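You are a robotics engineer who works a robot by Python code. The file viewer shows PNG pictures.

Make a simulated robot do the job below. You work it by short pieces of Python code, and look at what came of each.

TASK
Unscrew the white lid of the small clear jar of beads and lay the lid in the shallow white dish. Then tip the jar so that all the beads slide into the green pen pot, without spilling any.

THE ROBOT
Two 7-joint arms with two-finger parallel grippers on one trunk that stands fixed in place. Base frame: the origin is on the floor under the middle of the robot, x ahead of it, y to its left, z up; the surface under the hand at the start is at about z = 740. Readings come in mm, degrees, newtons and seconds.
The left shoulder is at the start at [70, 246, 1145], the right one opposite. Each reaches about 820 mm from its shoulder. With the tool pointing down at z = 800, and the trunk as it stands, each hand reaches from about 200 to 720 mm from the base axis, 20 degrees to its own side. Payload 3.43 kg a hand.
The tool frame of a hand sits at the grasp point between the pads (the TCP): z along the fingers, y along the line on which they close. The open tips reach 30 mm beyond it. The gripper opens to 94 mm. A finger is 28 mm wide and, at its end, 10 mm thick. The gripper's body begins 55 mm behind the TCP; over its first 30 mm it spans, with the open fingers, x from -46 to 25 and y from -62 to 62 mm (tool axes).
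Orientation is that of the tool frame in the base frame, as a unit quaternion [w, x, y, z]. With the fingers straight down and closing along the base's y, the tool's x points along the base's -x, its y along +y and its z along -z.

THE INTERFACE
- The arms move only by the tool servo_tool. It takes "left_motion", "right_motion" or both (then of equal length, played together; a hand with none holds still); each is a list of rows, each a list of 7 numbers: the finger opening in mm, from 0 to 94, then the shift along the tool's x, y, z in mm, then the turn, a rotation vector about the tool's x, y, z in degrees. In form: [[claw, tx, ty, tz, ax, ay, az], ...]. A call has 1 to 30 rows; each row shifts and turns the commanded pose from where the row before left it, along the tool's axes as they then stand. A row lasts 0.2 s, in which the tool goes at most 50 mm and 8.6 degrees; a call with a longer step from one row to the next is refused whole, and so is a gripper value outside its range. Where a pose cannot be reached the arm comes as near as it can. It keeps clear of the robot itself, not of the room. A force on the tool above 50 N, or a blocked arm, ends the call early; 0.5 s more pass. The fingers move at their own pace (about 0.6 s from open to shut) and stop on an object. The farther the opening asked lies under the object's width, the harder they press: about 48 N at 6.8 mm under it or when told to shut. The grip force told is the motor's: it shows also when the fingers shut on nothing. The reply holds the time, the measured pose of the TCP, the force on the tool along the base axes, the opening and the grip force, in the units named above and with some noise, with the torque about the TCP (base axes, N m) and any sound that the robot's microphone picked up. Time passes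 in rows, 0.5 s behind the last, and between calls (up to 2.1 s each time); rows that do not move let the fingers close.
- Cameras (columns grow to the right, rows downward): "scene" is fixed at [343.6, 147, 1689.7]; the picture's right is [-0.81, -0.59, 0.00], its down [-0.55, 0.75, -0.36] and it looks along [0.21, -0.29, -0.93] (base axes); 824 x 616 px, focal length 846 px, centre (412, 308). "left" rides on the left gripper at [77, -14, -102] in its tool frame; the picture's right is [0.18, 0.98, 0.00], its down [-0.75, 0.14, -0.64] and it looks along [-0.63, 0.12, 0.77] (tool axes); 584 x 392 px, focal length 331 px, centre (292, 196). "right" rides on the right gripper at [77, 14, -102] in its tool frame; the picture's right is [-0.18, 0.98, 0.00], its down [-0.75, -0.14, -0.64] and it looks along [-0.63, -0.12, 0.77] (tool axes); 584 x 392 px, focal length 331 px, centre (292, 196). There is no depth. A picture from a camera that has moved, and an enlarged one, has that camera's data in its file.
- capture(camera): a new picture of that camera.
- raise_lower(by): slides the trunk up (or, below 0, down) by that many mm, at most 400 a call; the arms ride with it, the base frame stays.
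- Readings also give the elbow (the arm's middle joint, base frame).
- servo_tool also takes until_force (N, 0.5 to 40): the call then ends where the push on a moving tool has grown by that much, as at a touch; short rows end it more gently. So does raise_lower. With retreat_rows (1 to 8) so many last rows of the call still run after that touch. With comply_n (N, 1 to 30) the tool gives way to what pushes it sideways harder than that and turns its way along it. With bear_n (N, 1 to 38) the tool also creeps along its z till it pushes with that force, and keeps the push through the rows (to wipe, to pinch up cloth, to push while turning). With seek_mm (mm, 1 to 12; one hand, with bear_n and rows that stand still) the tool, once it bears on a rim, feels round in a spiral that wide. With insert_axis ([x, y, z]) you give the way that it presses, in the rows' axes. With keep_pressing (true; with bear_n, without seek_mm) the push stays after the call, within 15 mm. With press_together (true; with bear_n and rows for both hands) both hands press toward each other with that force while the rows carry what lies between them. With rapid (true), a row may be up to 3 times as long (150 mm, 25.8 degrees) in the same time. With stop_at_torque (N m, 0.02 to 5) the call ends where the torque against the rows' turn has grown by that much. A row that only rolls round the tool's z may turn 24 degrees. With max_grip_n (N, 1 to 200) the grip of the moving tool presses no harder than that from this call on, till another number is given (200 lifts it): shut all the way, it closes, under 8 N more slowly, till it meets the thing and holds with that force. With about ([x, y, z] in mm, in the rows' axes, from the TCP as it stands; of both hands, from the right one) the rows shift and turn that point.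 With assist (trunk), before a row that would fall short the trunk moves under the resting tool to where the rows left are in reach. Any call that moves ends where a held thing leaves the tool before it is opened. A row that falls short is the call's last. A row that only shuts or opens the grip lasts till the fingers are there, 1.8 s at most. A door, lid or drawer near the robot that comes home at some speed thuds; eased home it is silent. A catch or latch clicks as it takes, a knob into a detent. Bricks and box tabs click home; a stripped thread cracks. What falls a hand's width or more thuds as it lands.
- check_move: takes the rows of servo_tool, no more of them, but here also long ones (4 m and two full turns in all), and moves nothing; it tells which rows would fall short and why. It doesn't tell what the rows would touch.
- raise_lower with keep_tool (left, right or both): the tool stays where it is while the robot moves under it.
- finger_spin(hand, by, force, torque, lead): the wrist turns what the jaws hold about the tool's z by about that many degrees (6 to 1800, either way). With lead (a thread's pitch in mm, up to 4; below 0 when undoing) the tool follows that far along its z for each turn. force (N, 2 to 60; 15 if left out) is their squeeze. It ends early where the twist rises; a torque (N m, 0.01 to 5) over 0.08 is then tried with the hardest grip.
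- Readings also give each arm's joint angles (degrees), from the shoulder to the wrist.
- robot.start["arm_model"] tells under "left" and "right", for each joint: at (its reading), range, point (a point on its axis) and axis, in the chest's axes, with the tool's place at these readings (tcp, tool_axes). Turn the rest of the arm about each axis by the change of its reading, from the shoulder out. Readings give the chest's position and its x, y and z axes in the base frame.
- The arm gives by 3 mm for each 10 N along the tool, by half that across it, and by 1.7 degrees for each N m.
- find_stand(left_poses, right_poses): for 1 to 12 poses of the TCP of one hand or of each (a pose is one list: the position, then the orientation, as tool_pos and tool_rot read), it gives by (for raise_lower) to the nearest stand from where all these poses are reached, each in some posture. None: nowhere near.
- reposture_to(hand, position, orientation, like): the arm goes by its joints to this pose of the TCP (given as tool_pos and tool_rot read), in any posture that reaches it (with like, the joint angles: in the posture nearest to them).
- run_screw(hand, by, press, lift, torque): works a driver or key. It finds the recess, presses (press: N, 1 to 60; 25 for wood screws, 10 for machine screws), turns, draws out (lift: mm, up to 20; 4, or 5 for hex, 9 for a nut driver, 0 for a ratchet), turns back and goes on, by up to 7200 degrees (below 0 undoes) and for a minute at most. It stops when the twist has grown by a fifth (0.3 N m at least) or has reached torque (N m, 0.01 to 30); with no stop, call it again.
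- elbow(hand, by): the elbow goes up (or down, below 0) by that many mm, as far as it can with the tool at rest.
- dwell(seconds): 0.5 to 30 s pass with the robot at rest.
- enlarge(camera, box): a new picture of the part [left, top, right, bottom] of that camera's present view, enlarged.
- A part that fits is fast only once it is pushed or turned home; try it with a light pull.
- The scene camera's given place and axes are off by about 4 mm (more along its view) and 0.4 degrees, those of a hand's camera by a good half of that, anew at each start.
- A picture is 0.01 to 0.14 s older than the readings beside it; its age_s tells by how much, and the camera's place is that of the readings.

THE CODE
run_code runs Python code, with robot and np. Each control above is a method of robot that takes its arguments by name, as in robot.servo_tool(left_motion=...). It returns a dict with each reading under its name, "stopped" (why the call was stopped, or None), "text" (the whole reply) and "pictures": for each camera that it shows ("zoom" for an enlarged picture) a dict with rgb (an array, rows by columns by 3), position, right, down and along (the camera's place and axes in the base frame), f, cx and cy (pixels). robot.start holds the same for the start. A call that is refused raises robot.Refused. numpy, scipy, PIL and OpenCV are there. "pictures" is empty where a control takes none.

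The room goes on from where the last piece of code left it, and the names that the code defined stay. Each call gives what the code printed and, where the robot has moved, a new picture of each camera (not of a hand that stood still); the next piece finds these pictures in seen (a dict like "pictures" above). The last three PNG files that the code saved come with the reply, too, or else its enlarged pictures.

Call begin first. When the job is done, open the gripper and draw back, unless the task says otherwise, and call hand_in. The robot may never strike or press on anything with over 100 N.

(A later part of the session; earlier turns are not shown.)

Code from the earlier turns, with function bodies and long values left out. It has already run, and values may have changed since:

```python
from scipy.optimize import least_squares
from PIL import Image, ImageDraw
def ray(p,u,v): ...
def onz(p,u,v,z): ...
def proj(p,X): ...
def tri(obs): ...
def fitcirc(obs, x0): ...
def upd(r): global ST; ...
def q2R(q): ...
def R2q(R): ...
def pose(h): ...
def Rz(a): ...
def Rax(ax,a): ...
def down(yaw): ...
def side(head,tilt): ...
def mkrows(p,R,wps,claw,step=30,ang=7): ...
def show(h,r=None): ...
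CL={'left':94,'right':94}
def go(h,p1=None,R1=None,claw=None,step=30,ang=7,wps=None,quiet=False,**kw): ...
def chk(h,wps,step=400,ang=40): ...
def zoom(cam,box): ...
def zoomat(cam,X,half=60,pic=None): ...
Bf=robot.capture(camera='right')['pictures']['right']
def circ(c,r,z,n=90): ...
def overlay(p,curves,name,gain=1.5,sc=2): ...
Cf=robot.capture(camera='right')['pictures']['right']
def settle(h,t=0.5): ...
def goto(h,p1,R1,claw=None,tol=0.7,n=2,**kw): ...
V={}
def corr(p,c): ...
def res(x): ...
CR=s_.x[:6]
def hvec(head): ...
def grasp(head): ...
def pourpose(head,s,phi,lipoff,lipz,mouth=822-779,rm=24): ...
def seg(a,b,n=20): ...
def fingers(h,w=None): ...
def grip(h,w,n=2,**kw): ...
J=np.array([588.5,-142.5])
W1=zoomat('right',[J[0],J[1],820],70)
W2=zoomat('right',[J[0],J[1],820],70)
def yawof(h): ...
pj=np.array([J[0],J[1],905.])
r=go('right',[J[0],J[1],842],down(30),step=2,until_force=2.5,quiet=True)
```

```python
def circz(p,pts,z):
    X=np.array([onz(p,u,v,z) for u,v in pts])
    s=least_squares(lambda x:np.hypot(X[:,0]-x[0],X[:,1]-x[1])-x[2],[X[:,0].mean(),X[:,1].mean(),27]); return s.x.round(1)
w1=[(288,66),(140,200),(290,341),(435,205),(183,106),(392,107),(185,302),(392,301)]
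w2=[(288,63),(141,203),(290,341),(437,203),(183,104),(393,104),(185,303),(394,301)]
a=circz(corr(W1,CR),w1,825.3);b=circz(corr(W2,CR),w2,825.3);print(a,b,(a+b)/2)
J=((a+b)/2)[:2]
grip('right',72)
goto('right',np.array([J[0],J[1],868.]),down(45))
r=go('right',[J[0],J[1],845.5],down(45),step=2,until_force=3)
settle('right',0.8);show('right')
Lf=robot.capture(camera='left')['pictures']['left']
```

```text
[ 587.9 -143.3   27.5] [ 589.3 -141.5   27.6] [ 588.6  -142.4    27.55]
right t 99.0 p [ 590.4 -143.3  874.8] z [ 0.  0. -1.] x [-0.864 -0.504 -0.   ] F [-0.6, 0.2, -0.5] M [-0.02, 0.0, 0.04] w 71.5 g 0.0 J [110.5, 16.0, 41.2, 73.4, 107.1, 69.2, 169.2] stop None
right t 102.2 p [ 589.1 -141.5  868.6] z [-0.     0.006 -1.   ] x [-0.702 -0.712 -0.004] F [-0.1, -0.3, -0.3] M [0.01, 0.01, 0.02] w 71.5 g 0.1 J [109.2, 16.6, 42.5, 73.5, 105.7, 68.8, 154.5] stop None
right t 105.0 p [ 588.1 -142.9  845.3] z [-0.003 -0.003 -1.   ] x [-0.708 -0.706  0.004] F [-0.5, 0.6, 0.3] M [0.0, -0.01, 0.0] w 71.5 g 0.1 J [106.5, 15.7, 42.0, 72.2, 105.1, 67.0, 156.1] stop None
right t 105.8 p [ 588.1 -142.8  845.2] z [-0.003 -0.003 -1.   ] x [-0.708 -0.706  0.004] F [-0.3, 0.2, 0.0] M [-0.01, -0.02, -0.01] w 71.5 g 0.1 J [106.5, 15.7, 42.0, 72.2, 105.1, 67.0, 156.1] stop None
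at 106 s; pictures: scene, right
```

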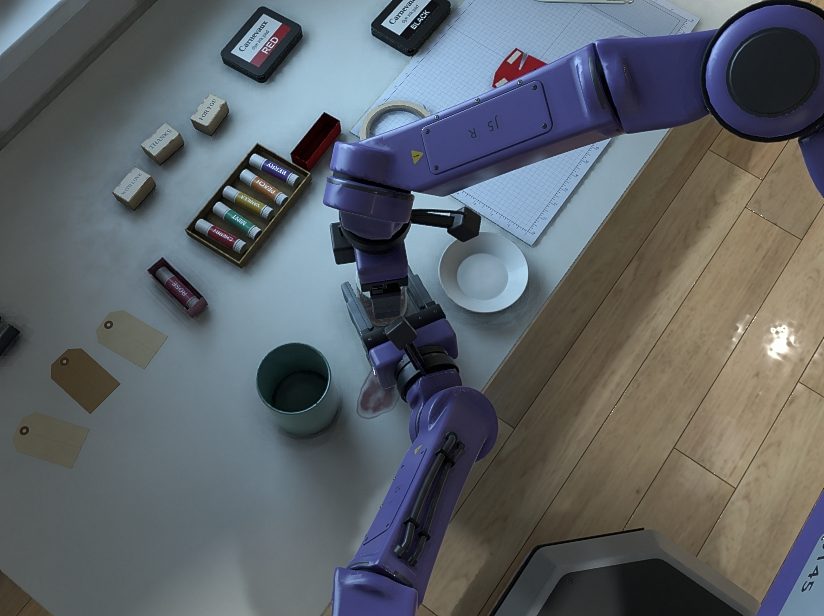

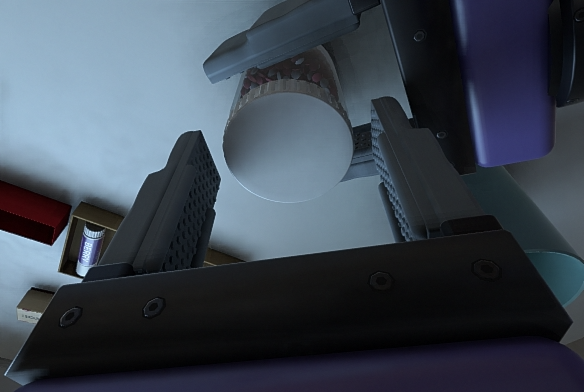

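```python
Image.fromarray(Lf['rgb']).resize((1168,784),Image.LANCZOS).save('L.png')
Zs=zoom('scene',[320,230,480,350]); Image.fromarray(np.clip(Zs['rgb']*1.6,0,255).astype(np.uint8)).save('S.png')
```

```text
at 106 s; pictures: L.png, S.png
```

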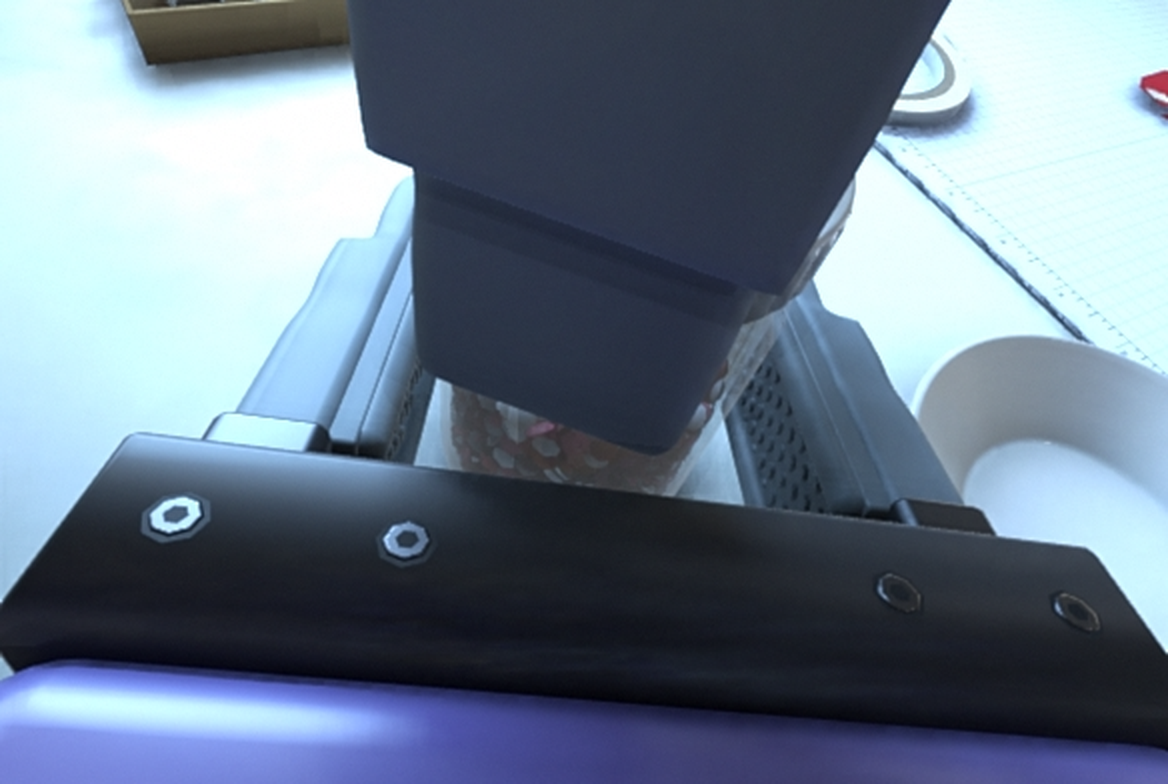

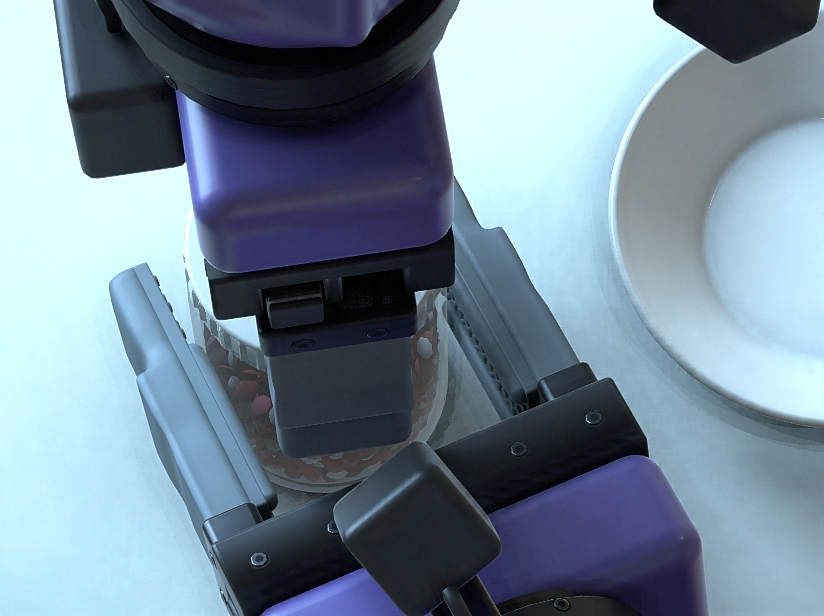

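```python
grip('right',0,n=3,max_grip_n=10)
grip('right',0,n=4,max_grip_n=200); show('left')
def turn(deg,per=4,pitch=3.0,**kw):
    n=int(round(deg/per))
    rows=[[0,0,0,-pitch*per/360,0,0,-per]]*n
    r=upd(robot.servo_tool(right_motion=rows,**kw))
    print('yaw',round(yawof('right'),1)); show('right'); show('left')
    for l in r['text'].split('\n'):
        if 'sound' in l or 'heard' in l or 'stopped' in l: print(l)
    return r
r=turn(12,per=2,stop_at_torque=2.5)
r=turn(28,per=4,stop_at_torque=2.5)
print(r['text'])
```

```text
right t 107.7 p [ 588.3 -143.   845. ] z [-0.003 -0.003 -1.   ] x [-0.708 -0.706  0.004] F [-0.2, -0.7, 0.8] M [-0.01, -0.01, -0.01] w 56.7 g 12.0 J [106.5, 15.7, 42.0, 72.1, 105.1, 67.1, 156.0] stop None
right t 108.6 p [ 588.4 -143.1  845. ] z [-0.003 -0.003 -1.   ] x [-0.708 -0.706  0.004] F [0.2, 1.0, -0.4] M [0.0, -0.01, -0.02] w 55.7 g 46.7 J [106.5, 15.7, 42.0, 72.1, 105.1, 67.1, 156.0] stop None
left t 108.6 p [ 583.1 -139.   780.6] z [ 0.838 -0.482 -0.257] x [ 0.22  -0.132  0.966] F [0.7, -0.4, 0.2] M [-0.01, 0.01, 0.01] w 60.8 g 44.1 J [67.4, -1.6, 61.2, 65.4, -38.4, 53.8, 108.5] stop None
yaw 55.4
right t 110.2 p [ 588.2 -143.3  845.2] z [ 0.002  0.005 -1.   ] x [-0.567 -0.823 -0.005] F [0.6, 1.6, -0.1] M [0.03, -0.01, -0.75] w 55.7 g 47.5 J [106.3, 16.5, 42.8, 72.6, 104.1, 66.9, 145.9] stop None
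left t 110.2 p [ 582.9 -138.9  780.7] z [ 0.851 -0.461 -0.253] x [ 0.22  -0.124  0.968] F [-0.9, -0.5, 0.9] M [-0.01, -0.03, 0.79] w 60.3 g 42.7 J [67.1, -2.1, 61.3, 65.1, -37.8, 55.4, 107.4] stop None
yaw 84.2
right t 112.0 p [ 588.2 -143.2  845.5] z [ 0.003  0.003 -1.   ] x [-0.1   -0.995 -0.003] F [2.8, 0.0, 0.1] M [0.07, -0.08, -0.06] w 55.7 g 46.8 J [105.5, 17.2, 44.5, 72.6, 101.8, 68.1, 117.4] stop None
left t 112.0 p [ 583.4 -138.   781.5] z [ 0.842 -0.477 -0.253] x [ 0.219 -0.127  0.967] F [-1.2, 0.0, 0.5] M [-0.04, -0.04, 0.08] w 60.3 g 42.6 J [67.3, -1.5, 61.2, 65.5, -38.6, 53.9, 108.5] stop None
time: 112.0
left_tool_pos: [583.4, -138.0, 781.5]
left_tool_rot: [0.155, 0.765, -0.203, 0.591]
left_contact_force: [-1.2, 0.0, 0.5]
left_moment: [-0.04, -0.04, 0.08]
left_width: 60.3
left_grasp_force: 42.6
left_joint angles: [67.3, -1.5, 61.2, 65.5, -38.6, 53.9, 108.5]
left_elbow: [331.2, 213.6, 1021.3]
right_tool_pos: [588.2, -143.2, 845.5]
right_tool_rot: [0.002, -0.671, 0.742, 0.0]
right_contact_force: [2.8, 0.0, 0.1]
right_moment: [0.07, -0.08, -0.06]
right_width: 55.7
right_grasp_force: 46.8
right_joint angles: [105.5, 17.2, 44.5, 72.6, 101.8, 68.1, 117.4]
right_elbow: [348.6, -311.8, 1201.0]
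right joints allow a turn about the tool's z of: [60.0, -290.0]
trunk travel left (down, up): [-725.0, 115.0]
chest position: [-1.0, -0.0, 1145.0]
chest axes: [[1.0, 0.0, 0.0], [0.0, 1.0, 0.0], [0.0, 0.0, 1.0]]
at 112 s; pictures: scene, right
```

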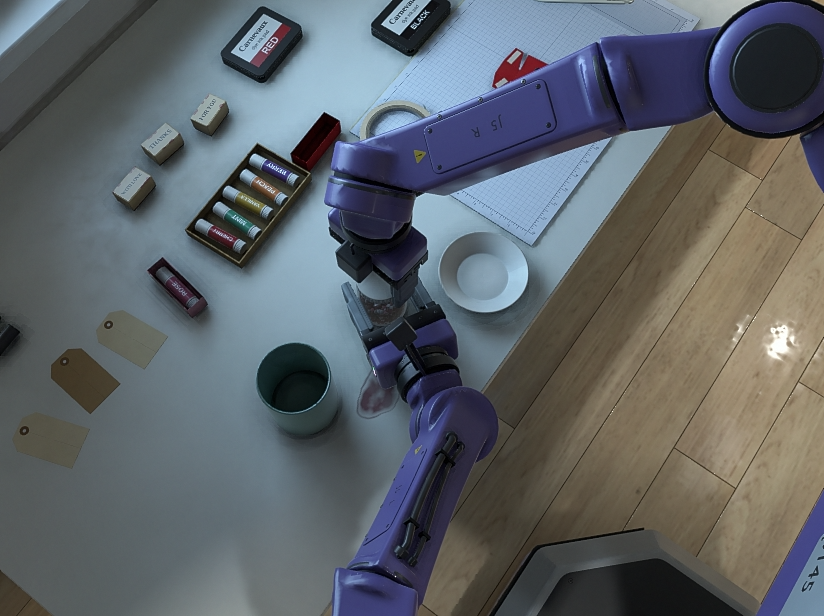

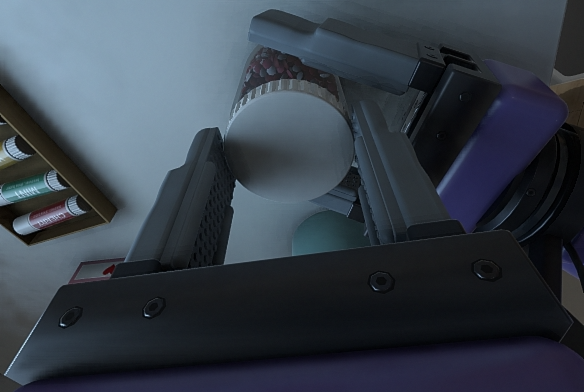

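```python
r=turn(90,per=6,stop_at_torque=0.8)
r=turn(96,per=6,stop_at_torque=0.8)
settle('right',0.8);show('right');show('left')
Lf=robot.capture(camera='left')['pictures']['left']
Image.fromarray(Lf['rgb']).resize((1168,784),Image.LANCZOS).save('L.png')
```

```text
yaw 174.6
right t 115.4 p [ 587.7 -142.7  847.3] z [ 0.004  0.004 -1.   ] x [ 0.996 -0.094  0.004] F [2.1, 0.5, -1.2] M [0.15, -0.19, -0.04] w 55.7 g 46.9 J [105.1, 18.4, 46.7, 73.0, 99.2, 69.8, 27.2] stop None
left t 115.4 p [ 583.1 -138.5  781.4] z [ 0.839 -0.479 -0.257] x [ 0.223 -0.129  0.966] F [-2.7, -0.7, 0.1] M [-0.14, 0.0, 0.05] w 60.3 g 42.2 J [68.0, -1.2, 61.4, 66.6, -37.9, 54.2, 107.9] stop None
yaw -89.3
right t 118.9 p [ 589.2 -142.4  848.5] z [ 0.003  0.006 -1.   ] x [-0.013  1.     0.006] F [-0.1, 2.3, 0.6] M [0.0, -0.07, -0.09] w 55.7 g 47.1 J [103.1, 20.0, 50.4, 72.7, 94.8, 72.5, -68.9] stop None
left t 118.9 p [ 583.8 -138.5  781.5] z [ 0.84  -0.478 -0.258] x [ 0.222 -0.13   0.966] F [-0.5, -1.6, 1.0] M [0.02, 0.09, 0.06] w 60.3 g 42.2 J [68.1, -1.2, 61.4, 66.4, -37.6, 54.1, 107.6] stop None
right t 119.7 p [ 589.2 -142.4  848.5] z [ 0.003  0.006 -1.   ] x [-0.013  1.     0.006] F [0.3, 0.7, -0.1] M [0.02, -0.05, -0.06] w 55.7 g 47.0 J [103.1, 20.0, 50.4, 72.7, 94.8, 72.5, -68.9] stop None
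left t 119.7 p [ 583.8 -138.4  781.5] z [ 0.84  -0.477 -0.258] x [ 0.222 -0.131  0.966] F [-0.3, -1.1, 1.5] M [0.02, 0.06, 0.02] w 60.3 g 42.2 J [68.1, -1.2, 61.4, 66.4, -37.6, 54.0, 107.7] stop None
at 120 s; pictures: scene, right, L.png
```

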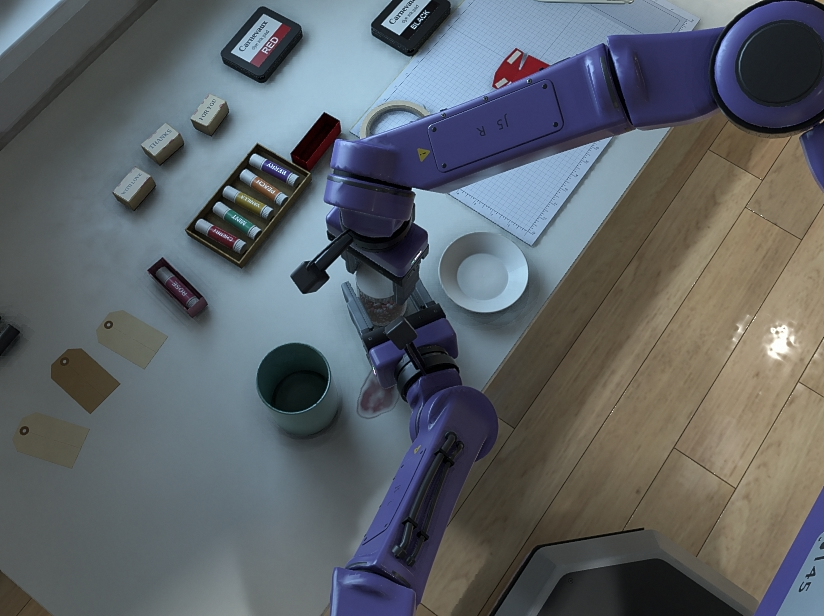

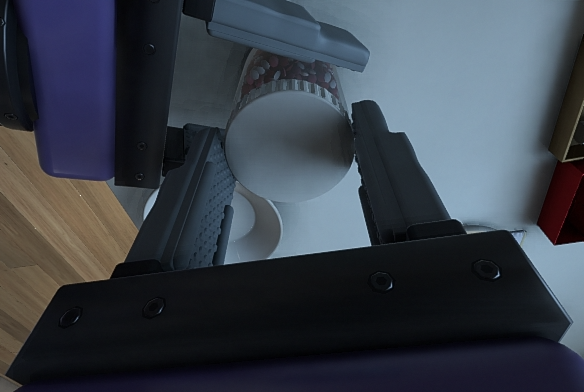

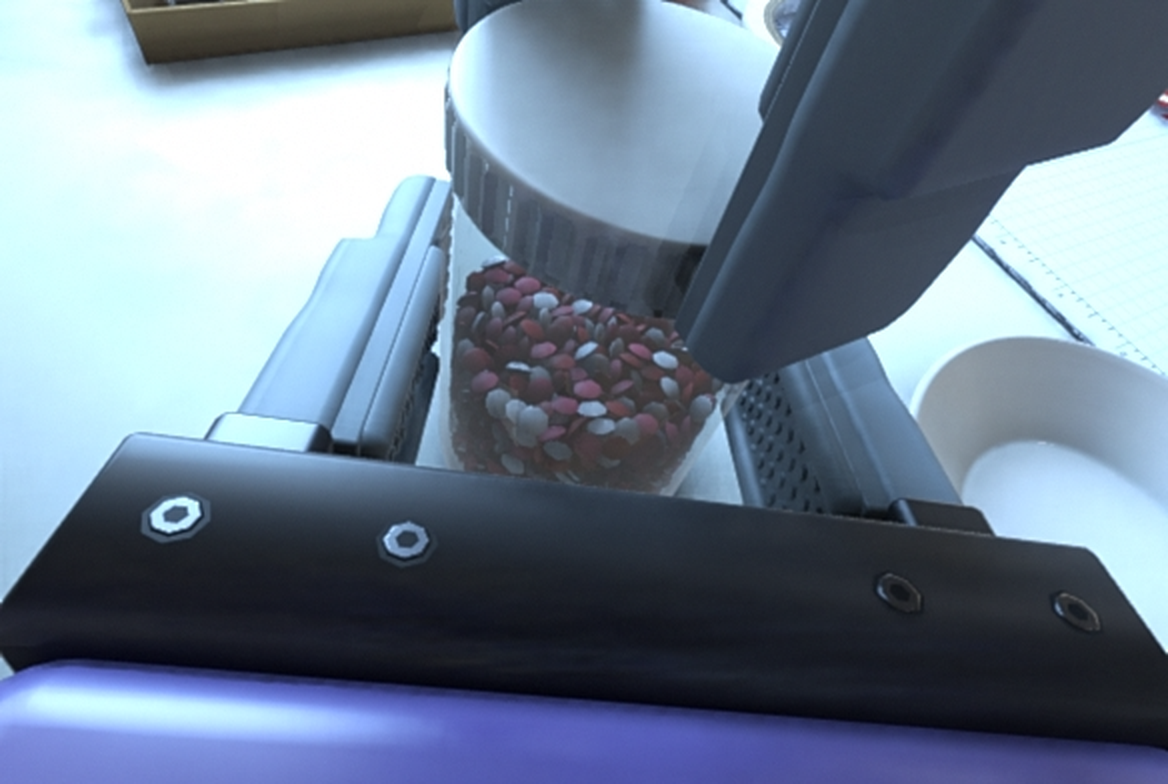

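```python
def pull(mm=4,f=4):
    r=upd(robot.servo_tool(right_motion=[[0,0,0,-0.7,0,0,0]]*int(mm/0.7),until_force=f))
    print(r['stopped']); settle('right',0.6); show('right'); show('left'); return r
r=pull()
```

```text
stopped in row 4 (right hand): the force on the tool changed by as much as was asked; the commanded pose now lies on the row's line, as far along as the tool got
right t 121.5 p [ 588.5 -142.2  848.6] z [ 0.003  0.006 -1.   ] x [-0.013  1.     0.006] F [1.1, 1.4, 0.1] M [0.05, -0.06, -0.04] w 55.7 g 46.5 J [103.2, 20.3, 50.4, 73.1, 94.7, 72.4, -68.7] stop None
left t 121.5 p [ 582.9 -139.5  782.2] z [ 0.842 -0.476 -0.254] x [ 0.219 -0.129  0.967] F [-1.4, -1.2, 0.8] M [0.04, 0.02, 0.02] w 60.3 g 42.1 J [68.1, -1.3, 61.4, 66.4, -37.6, 54.2, 107.6] stop None
at 122 s; pictures: scene
```

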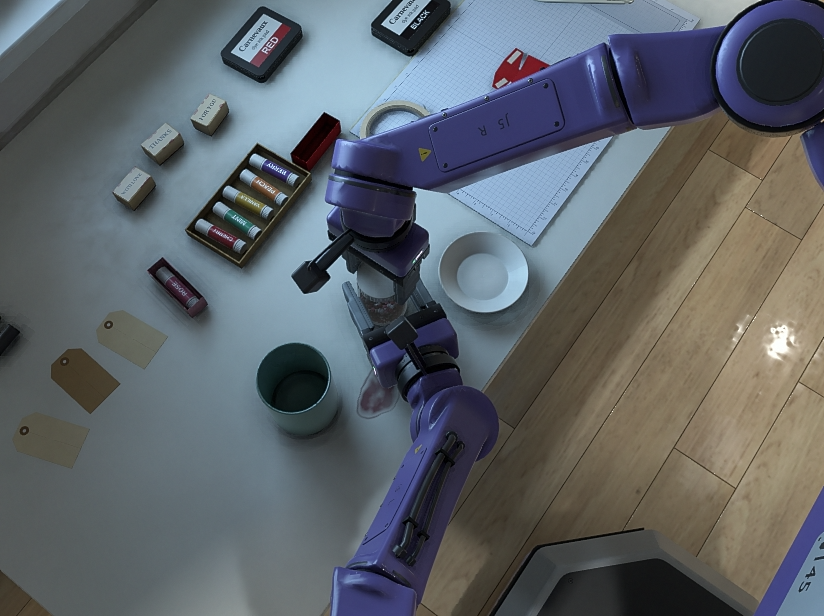

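```python
def rewind(deg=225):
    grip('right',68,n=3)
    n=int(deg/15)
    r=upd(robot.servo_tool(right_motion=[[68,0,0,0,0,0,15]]*n,stop_at_torque=0.5)); print(r['stopped'])
    settle('right',0.5); print('yaw',yawof('right')); show('right')
    grip('right',0,n=3,max_grip_n=10)
    grip('right',0,n=3,max_grip_n=200); show('left')
rewind()
r=turn(114,per=6,stop_at_torque=0.8)
r=pull()
```

```text
right t 122.5 p [ 588.9 -142.3  848.4] z [-0.003 -0.    -1.   ] x [-0.013  1.     0.   ] F [0.5, 0.0, 0.5] M [0.0, 0.01, 0.0] w 67.8 g 0.1 J [103.1, 19.8, 50.4, 72.4, 94.9, 73.1, -69.3] stop None
None
yaw 45.79522314319914
right t 126.5 p [ 588.4 -141.9  848.2] z [-0.002 -0.001 -1.   ] x [-0.697 -0.717  0.002] F [0.0, 0.2, 0.2] M [0.0, 0.0, -0.01] w 67.8 g 0.0 J [106.7, 16.9, 43.9, 72.9, 102.9, 68.7, 155.3] stop None
right t 128.1 p [ 586.9 -141.4  848.8] z [-0.001 -0.003 -1.   ] x [-0.697 -0.717  0.003] F [1.4, -1.5, 1.4] M [-0.05, -0.06, -0.01] w 57.4 g 10.5 J [106.7, 16.8, 43.8, 72.8, 102.8, 68.7, 155.4] stop None
right t 128.8 p [ 587.  -141.5  848.8] z [-0.001 -0.003 -1.   ] x [-0.697 -0.717  0.003] F [-0.5, -1.2, -0.1] M [-0.03, 0.01, -0.03] w 56.4 g 45.1 J [106.7, 16.8, 43.8, 72.8, 102.9, 68.7, 155.3] stop None
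left t 128.8 p [ 582.9 -139.   782.2] z [ 0.842 -0.477 -0.253] x [ 0.219 -0.127  0.967] F [-0.1, 0.6, 0.2] M [-0.09, -0.01, 0.03] w 60.3 g 42.3 J [68.1, -1.1, 61.4, 66.7, -37.8, 54.2, 107.7] stop None
yaw 159.6
right t 133.1 p [ 587.6 -143.5  849.9] z [ 0.001  0.004 -1.   ] x [ 0.937 -0.348 -0.001] F [-0.1, -0.5, 0.7] M [0.01, -0.02, -0.06] w 56.4 g 45.6 J [104.3, 19.7, 49.0, 73.3, 96.3, 71.8, 42.2] stop None
left t 133.1 p [ 583.1 -139.3  782.2] z [ 0.84  -0.479 -0.255] x [ 0.219 -0.131  0.967] F [-0.4, 0.8, 0.2] M [-0.02, 0.02, -0.02] w 60.3 g 42.1 J [68.2, -1.2, 61.4, 66.7, -37.6, 54.2, 107.6] stop None
None
right t 135.2 p [ 588.5 -141.6  853.8] z [ 0.001  0.004 -1.   ] x [ 0.937 -0.348 -0.001] F [-0.1, 0.7, -0.4] M [-0.01, 0.01, -0.01] w 56.4 g 45.7 J [104.9, 19.8, 49.1, 73.6, 96.3, 72.2, 42.2] stop None
left t 135.2 p [ 583.1 -139.3  782.2] z [ 0.84  -0.479 -0.255] x [ 0.219 -0.131  0.967] F [0.5, -0.5, 1.3] M [-0.01, 0.0, 0.0] w 60.3 g 42.1 J [68.2, -1.2, 61.4, 66.7, -37.6, 54.2, 107.6] stop None
at 135 s; pictures: scene, right
```

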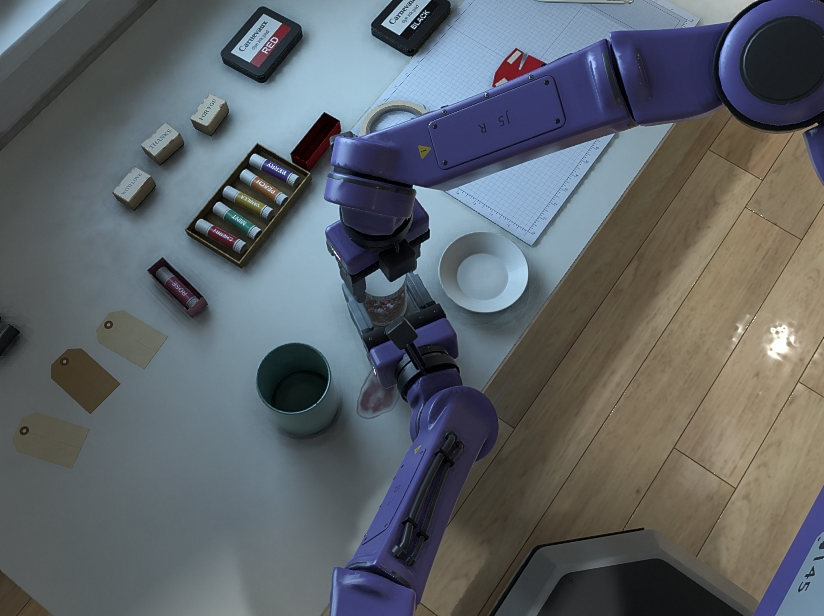

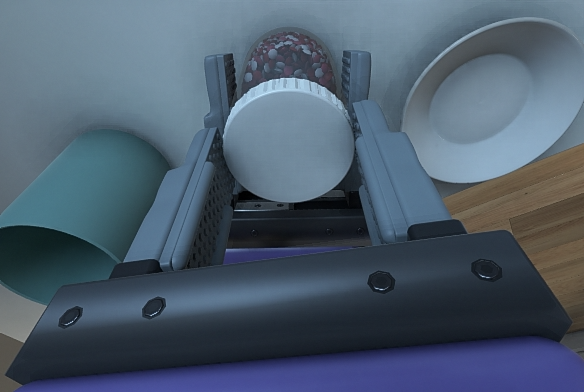

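```python
r=upd(robot.servo_tool(right_motion=[[0,0,0,-2,0,0,0]]*8+[[0,0,0,-5,0,0,0]]*5,until_force=4)); print(r['stopped']); show('right'); show('left')
if not r['stopped']:
    go('right',[545,-215,900],down(140),step=15)
    settle('right',1.0)
    D1=zoomat('right',[511,-239,755],90)
    Lf=robot.capture(camera='left')['pictures']['left']
    Image.fromarray(Lf['rgb']).resize((1168,784),Image.LANCZOS).save('L.png')
    overlay(corr(D1,CR),[circ([511,-239],54,762)],'oD.png')
```

```text
None
right t 138.4 p [ 587.  -142.9  894.6] z [-0.005 -0.003 -1.   ] x [ 0.937 -0.348 -0.003] F [0.1, -0.8, 0.1] M [0.03, 0.02, -0.01] w 56.4 g 48.0 J [109.4, 20.2, 49.0, 75.0, 97.7, 76.2, 40.2] stop None
left t 138.4 p [ 583.1 -139.3  782.2] z [ 0.841 -0.478 -0.253] x [ 0.218 -0.129  0.967] F [1.9, 0.7, 1.1] M [-0.02, 0.01, 0.02] w 60.3 g 42.8 J [67.7, -1.4, 61.3, 66.0, -38.0, 54.0, 108.0] stop None
right t 140.0 p [ 547.1 -215.4  898.6] z [ 0.004  0.005 -1.   ] x [ 0.769 -0.639 -0.   ] F [-1.3, -0.7, -0.3] M [-0.01, -0.02, 0.0] w 56.4 g 47.9 J [116.8, 34.6, 43.9, 91.2, 94.0, 72.3, 61.1] stop None
at 141 s; pictures: scene, right, L.png, oD.png
```

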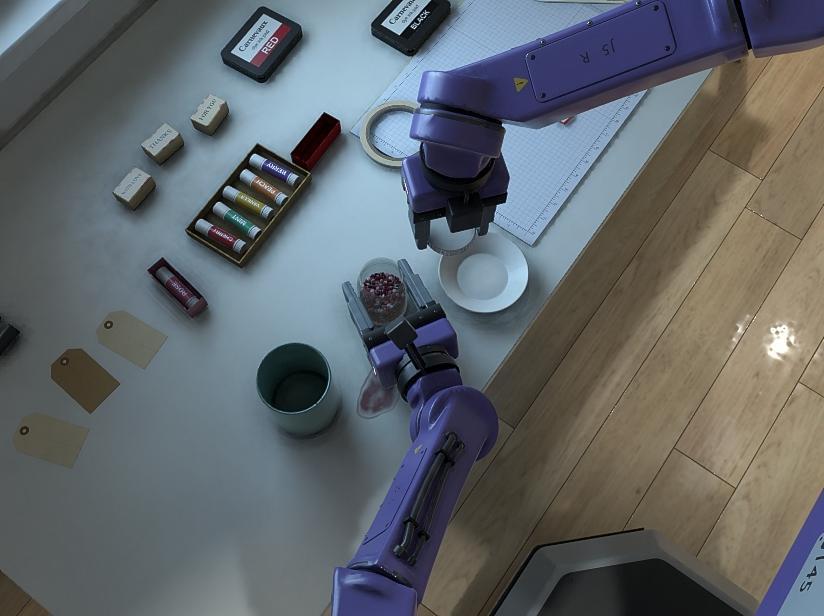

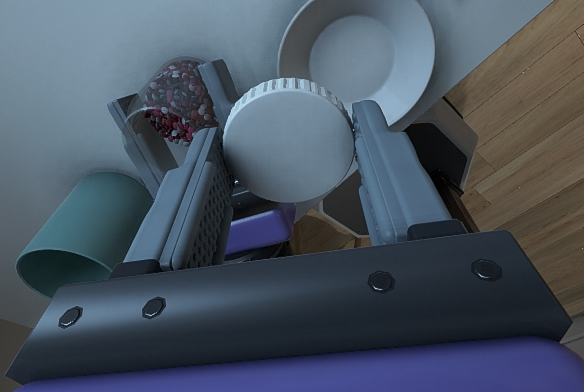

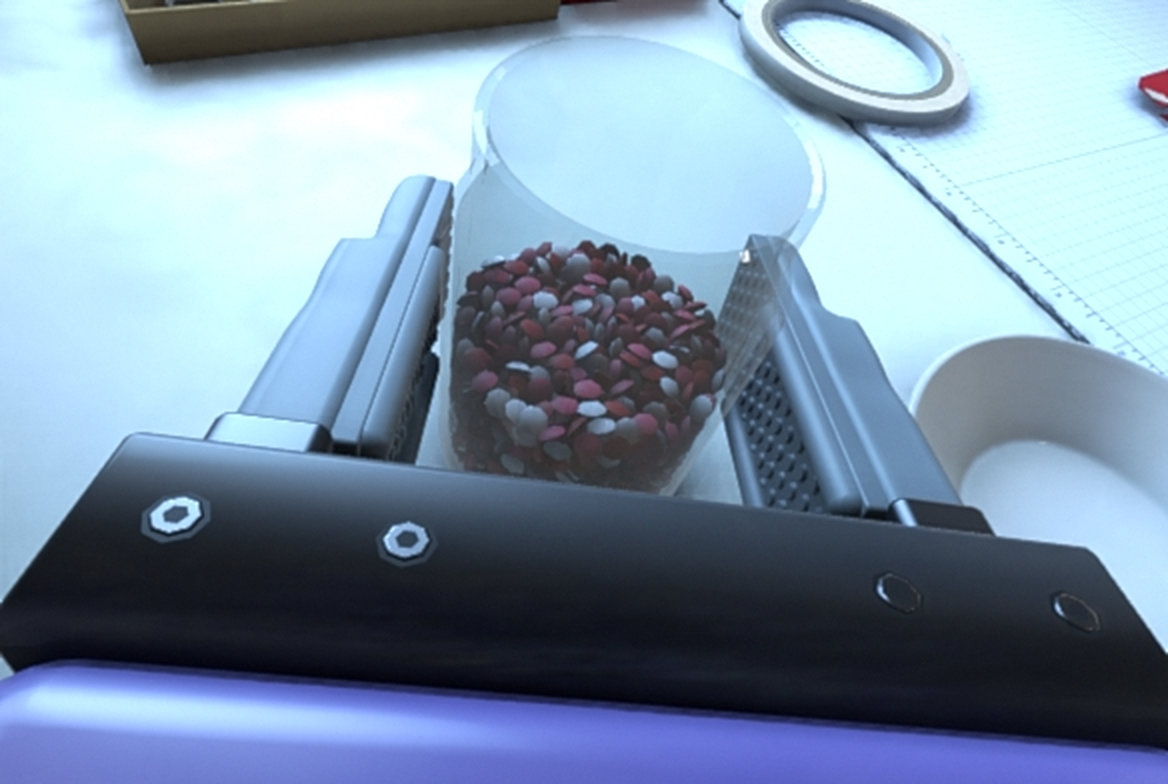

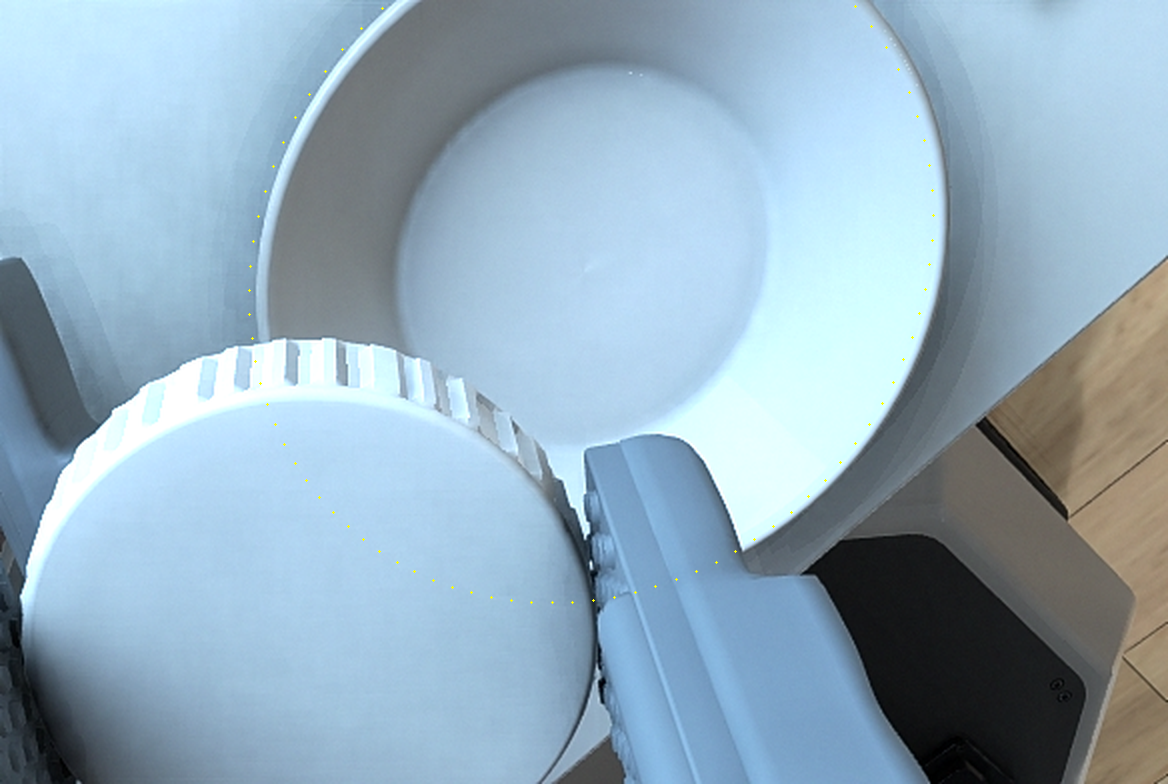

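```python
dobs=[(corr(Bf,CR),[(70,41),(21,85),(120,175),(178,125),(50,141)]),(corr(Cf,CR),[(73,65),(35,106),(55,10)]),(corr(D1,CR),[(128,145),(150,60),(195,0),(474,100),(440,5),(445,205),(375,273)]),(corr(V[180],CR),[(443,290),(470,215),(520,175),(465,365)])]
print(fitcirc(dobs,[510,-240,760,54]))
fl=[(303,32),(198,135),(384,120),(225,72),(360,190),(360,60)]
for z in (742,744,746): print(z,circz(corr(D1,CR),fl,z))
DC=fitcirc(dobs,[510,-240,760,54])[0][:2]
goto('right',np.array([DC[0],DC[1],880.]),down(60))
goto('right',np.array([DC[0],DC[1],805.]),down(60),step=5,until_force=4)
settle('right',0.8)
D2=robot.capture(camera='right')['pictures']['right']
overlay(corr(D2,CR),[circ(DC,54.5,762),circ(DC,31,744)],'oD.png')
```

```text
(array([ 509.7, -240.1,  761.8,   54.7]), array([-2.3,  1.2,  0. , -2.6,  1. , -0.7, -1.2,  3.3, -0. ,  0. ,  0.4, -0.1,  0.1, -0.4, -1. , -0.3,  1.3, -0.5,  1.8]))
742 [ 508.2 -239.    32.1]
744 [ 508.9 -239.3   31.8]
746 [ 509.6 -239.6   31.6]
right t 145.9 p [ 508.5 -241.   878.5] z [ 0.002  0.001 -1.   ] x [-0.498 -0.867 -0.002] F [-1.0, -0.3, 0.3] M [-0.01, 0.03, -0.03] w 56.4 g 48.1 J [120.6, 40.9, 38.4, 101.1, 91.3, 67.6, 145.4] stop None
right t 151.5 p [ 508.2 -240.6  804.3] z [ 0.003 -0.001 -1.   ] x [-0.498 -0.867 -0.001] F [0.1, -0.2, -0.1] M [-0.01, -0.02, 0.0] w 56.4 g 47.8 J [110.1, 37.4, 37.7, 96.1, 89.9, 58.4, 149.9] stop None
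at 152 s; pictures: scene, right, oD.png
```

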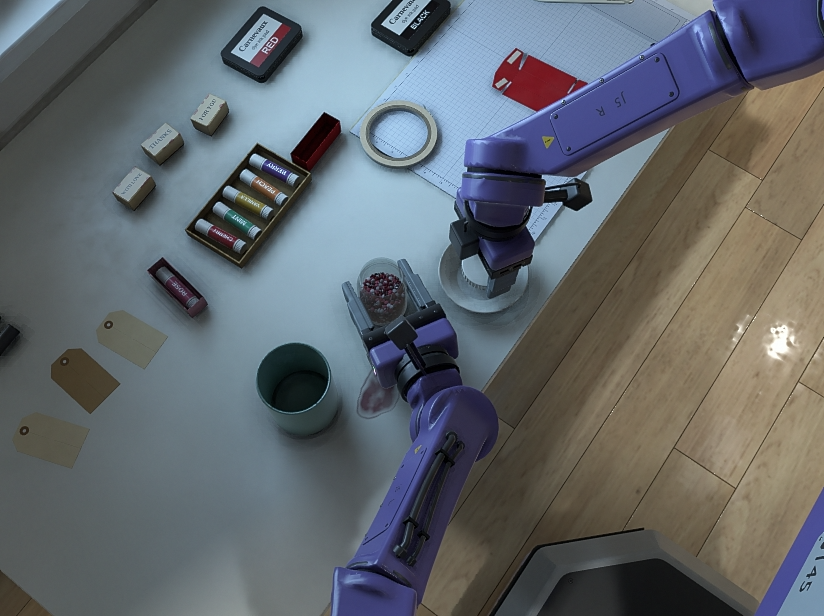

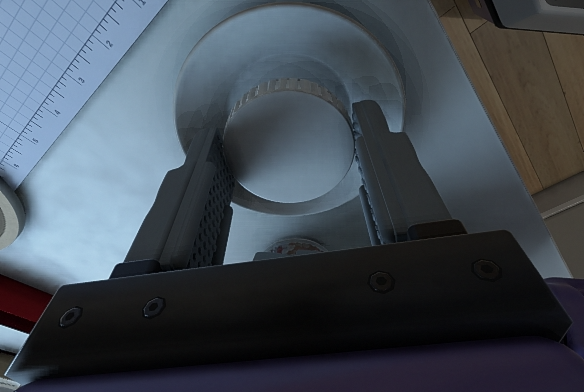

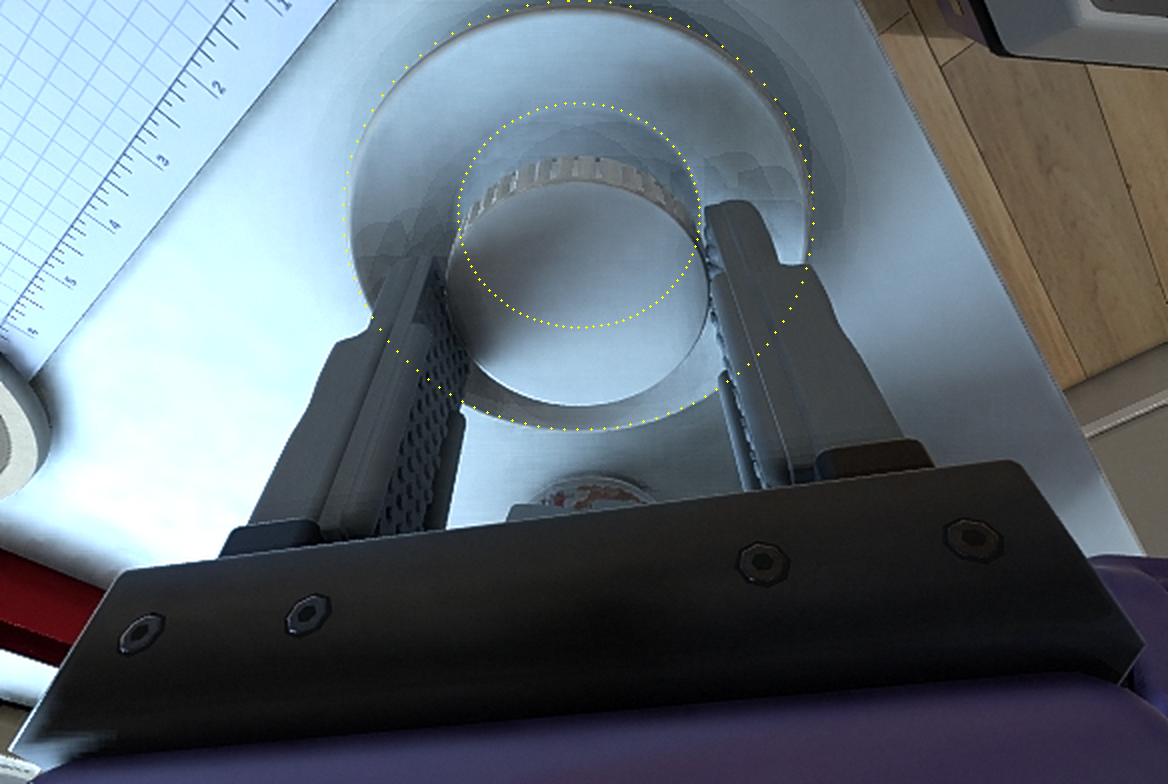

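```python
r=go('right',[509.2,-239.8,772],down(60),step=1.5,until_force=2.5,quiet=True)
settle('right',0.6); show('right')
Zs=zoom('scene',[420,215,560,320]); Image.fromarray(np.clip(Zs['rgb']*1.4,0,255).astype(np.uint8)).save('S.png')
Lf=robot.capture(camera='left')['pictures']['left']
Zl=zoom('left',[400,120,584,260]);Image.fromarray(Zl['rgb']).save('L.png')
```

```text
STOP time: 155.7
left_tool_pos: [582.9, -139.4, 782.2]
left_tool_rot: [0.155, 0.766, -0.204, 0.59]
left_contact_force: [-0.8, -0.4, -0.6]
left_moment: [-0.04, 0.02, 0.01]
left_width: 60.3
left_grasp_force: 41.8
left_joint angles: [67.8, -1.4, 61.3, 66.1, -38.0, 54.0, 108.0]
left_elbow: [332.6, 211.6, 1021.2]
right_tool_pos: [509.4, -240.0, 787.2]
right_tool_rot: [0.001, -0.501, 0.866, -0.001]
right_contact_force: [0.0, -0.8, 1.6]
right_moment: [0.04, 0.05, 0.0]
right_width: 56.4
right_grasp_force: 48.0
right_joint angles: [107.3, 36.4, 38.0, 94.2, 89.6, 56.6, 150.7]
right_elbow: [306.1, -401.7, 1189.9]
right joints allow a turn about the tool's z of: [20.0, -320.0]
trunk travel left (down, up): [-722.0, 118.0]
chest position: [-0.8, 0.6, 1141.8]
chest axes: [[1.0, 0.0, 0.0], [0.0, 1.0, 0.0002], [0.0, -0.0002, 1.0]]
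stopped in row 15 (right hand): the force on the tool changed by as much as was asked; the commanded pose now lies on the row's line, as far along as the tool got
right t 156.3 p [ 509.1 -239.1  786.6] z [ 0.003 -0.001 -1.   ] x [-0.498 -0.867 -0.001] F [0.2, -0.4, 0.7] M [0.0, 0.01, -0.01] w 56.4 g 48.5 J [107.3, 36.3, 37.9, 94.4, 89.5, 56.6, 150.9] stop None
at 156 s; pictures: scene, right, S.png, L.png
```

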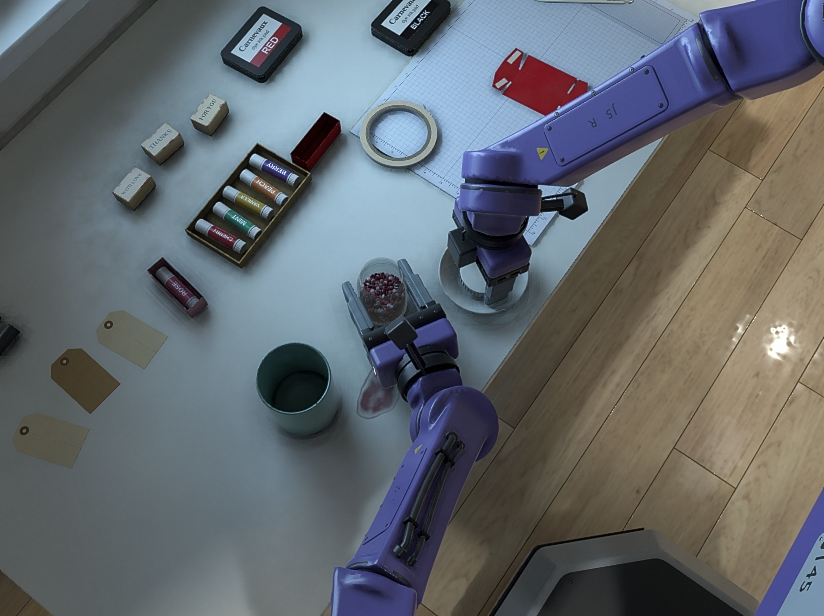

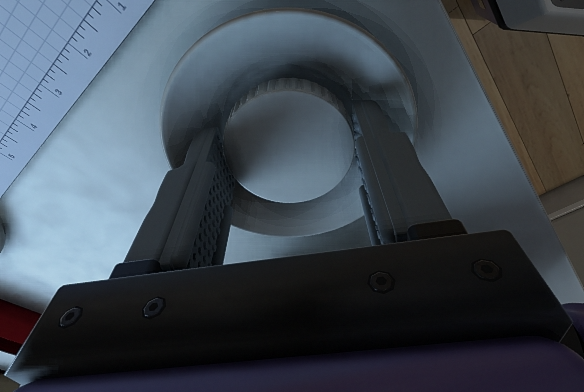

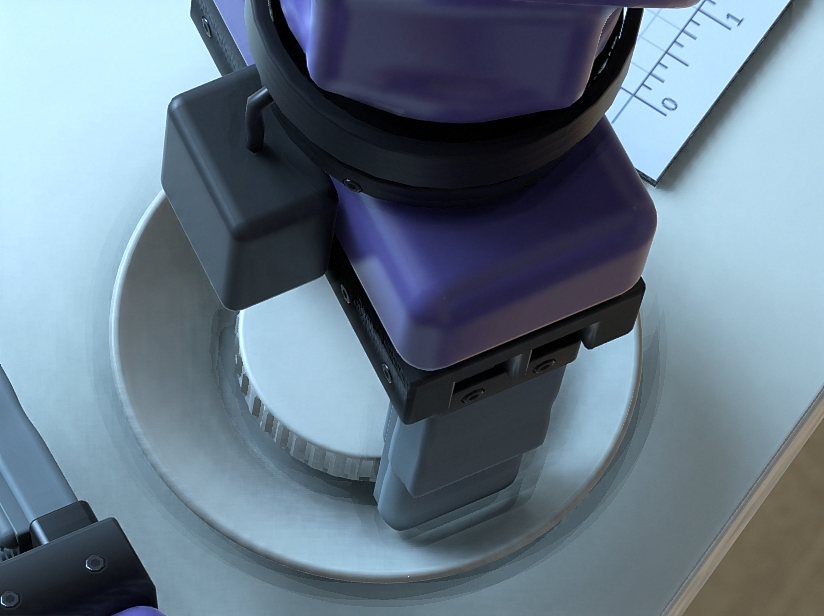

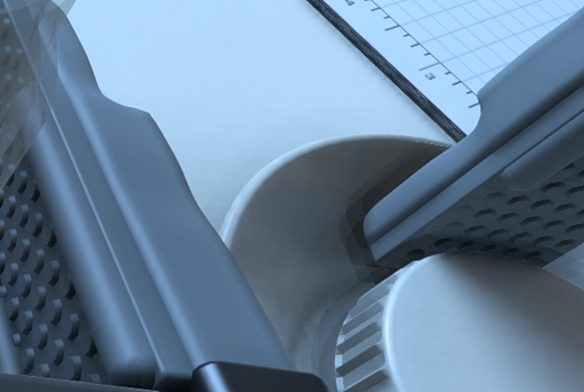

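```python
upd(robot.servo_tool(right_motion=[[0,0,0,-2,0,0,0]]))
r=grip('right',61,n=4); print([l for l in r['text'].split('\n') if 'sound' in l or 'hear' in l])
r=upd(robot.servo_tool(right_motion=[[61,0,0,-3,0,0,0]]*5+[[61,0,0,-15,0,0,0]]*6)); show('right')
grip('right',94)
Zs=zoomat('right',[509,-240,750],90)
```

```text
right t 158.0 p [ 509.6 -239.7  788.5] z [ 0.003  0.002 -1.   ] x [-0.498 -0.867 -0.003] F [0.5, 0.4, 0.2] M [-0.02, 0.02, -0.01] w 61.6 g 0.1 J [107.6, 36.5, 38.0, 94.5, 89.6, 56.8, 150.7] stop None
[]
right t 160.8 p [ 510.6 -240.8  893.9] z [ 0.002  0.001 -1.   ] x [-0.5   -0.866 -0.002] F [1.1, 0.0, 0.2] M [0.02, 0.0, 0.01] w 61.6 g 0.1 J [122.3, 40.8, 38.7, 101.2, 92.1, 69.3, 144.4] stop None
right t 161.5 p [ 510.9 -241.   893.7] z [ 0.002  0.001 -1.   ] x [-0.5   -0.866 -0.002] F [-0.1, -0.1, -0.8] M [-0.04, -0.02, -0.02] w 94.0 g 0.2 J [122.3, 40.8, 38.7, 101.1, 92.1, 69.3, 144.3] stop None
at 162 s; pictures: scene, right, 202_zoom.png
```

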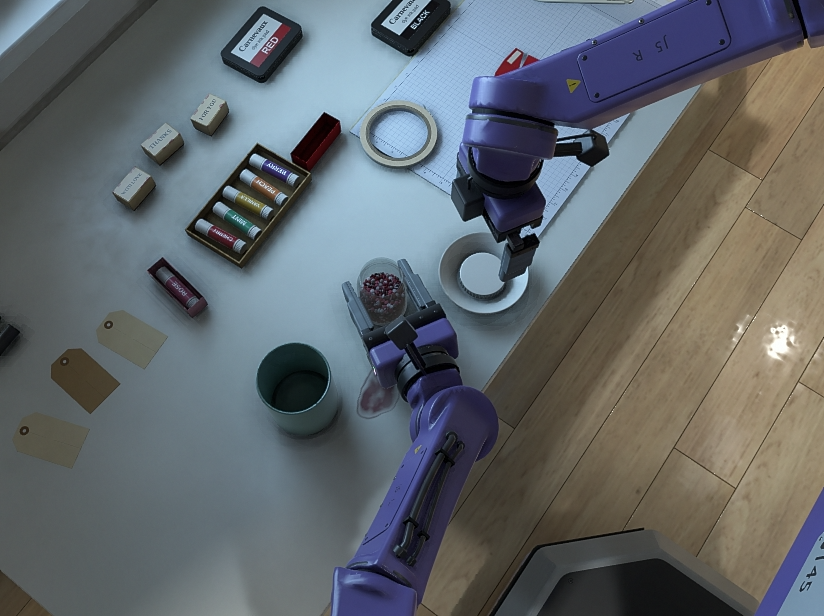

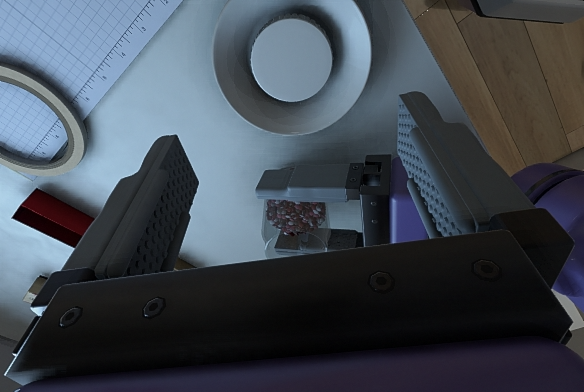

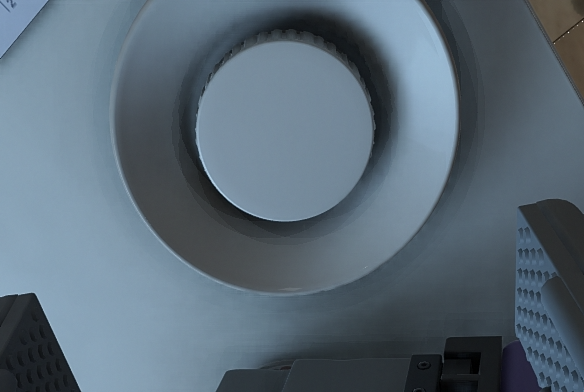

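```python
goto('right',np.array([640,-190,900.]),down(150))
settle('right',0.8)
M1=zoomat('right',[J[0],J[1],800],70)
overlay(corr(M1,CR),[circ(J,25,823.5),circ(J,29,808)],'oM.png',gain=1.3)
Image.fromarray(np.clip(M1['rgb']*1.3,0,255).astype(np.uint8)).resize((1168,784),Image.LANCZOS).save('M.png')
```

```text
right t 166.8 p [ 641.1 -188.1  899.5] z [-0.005 -0.003 -1.   ] x [ 0.866 -0.5   -0.003] F [0.4, 0.3, -0.1] M [0.03, 0.04, 0.01] w 94.0 g 0.0 J [104.1, 18.1, 49.7, 56.8, 98.8, 82.7, 34.1] stop None
at 168 s; pictures: scene, right, oM.png, M.png
```

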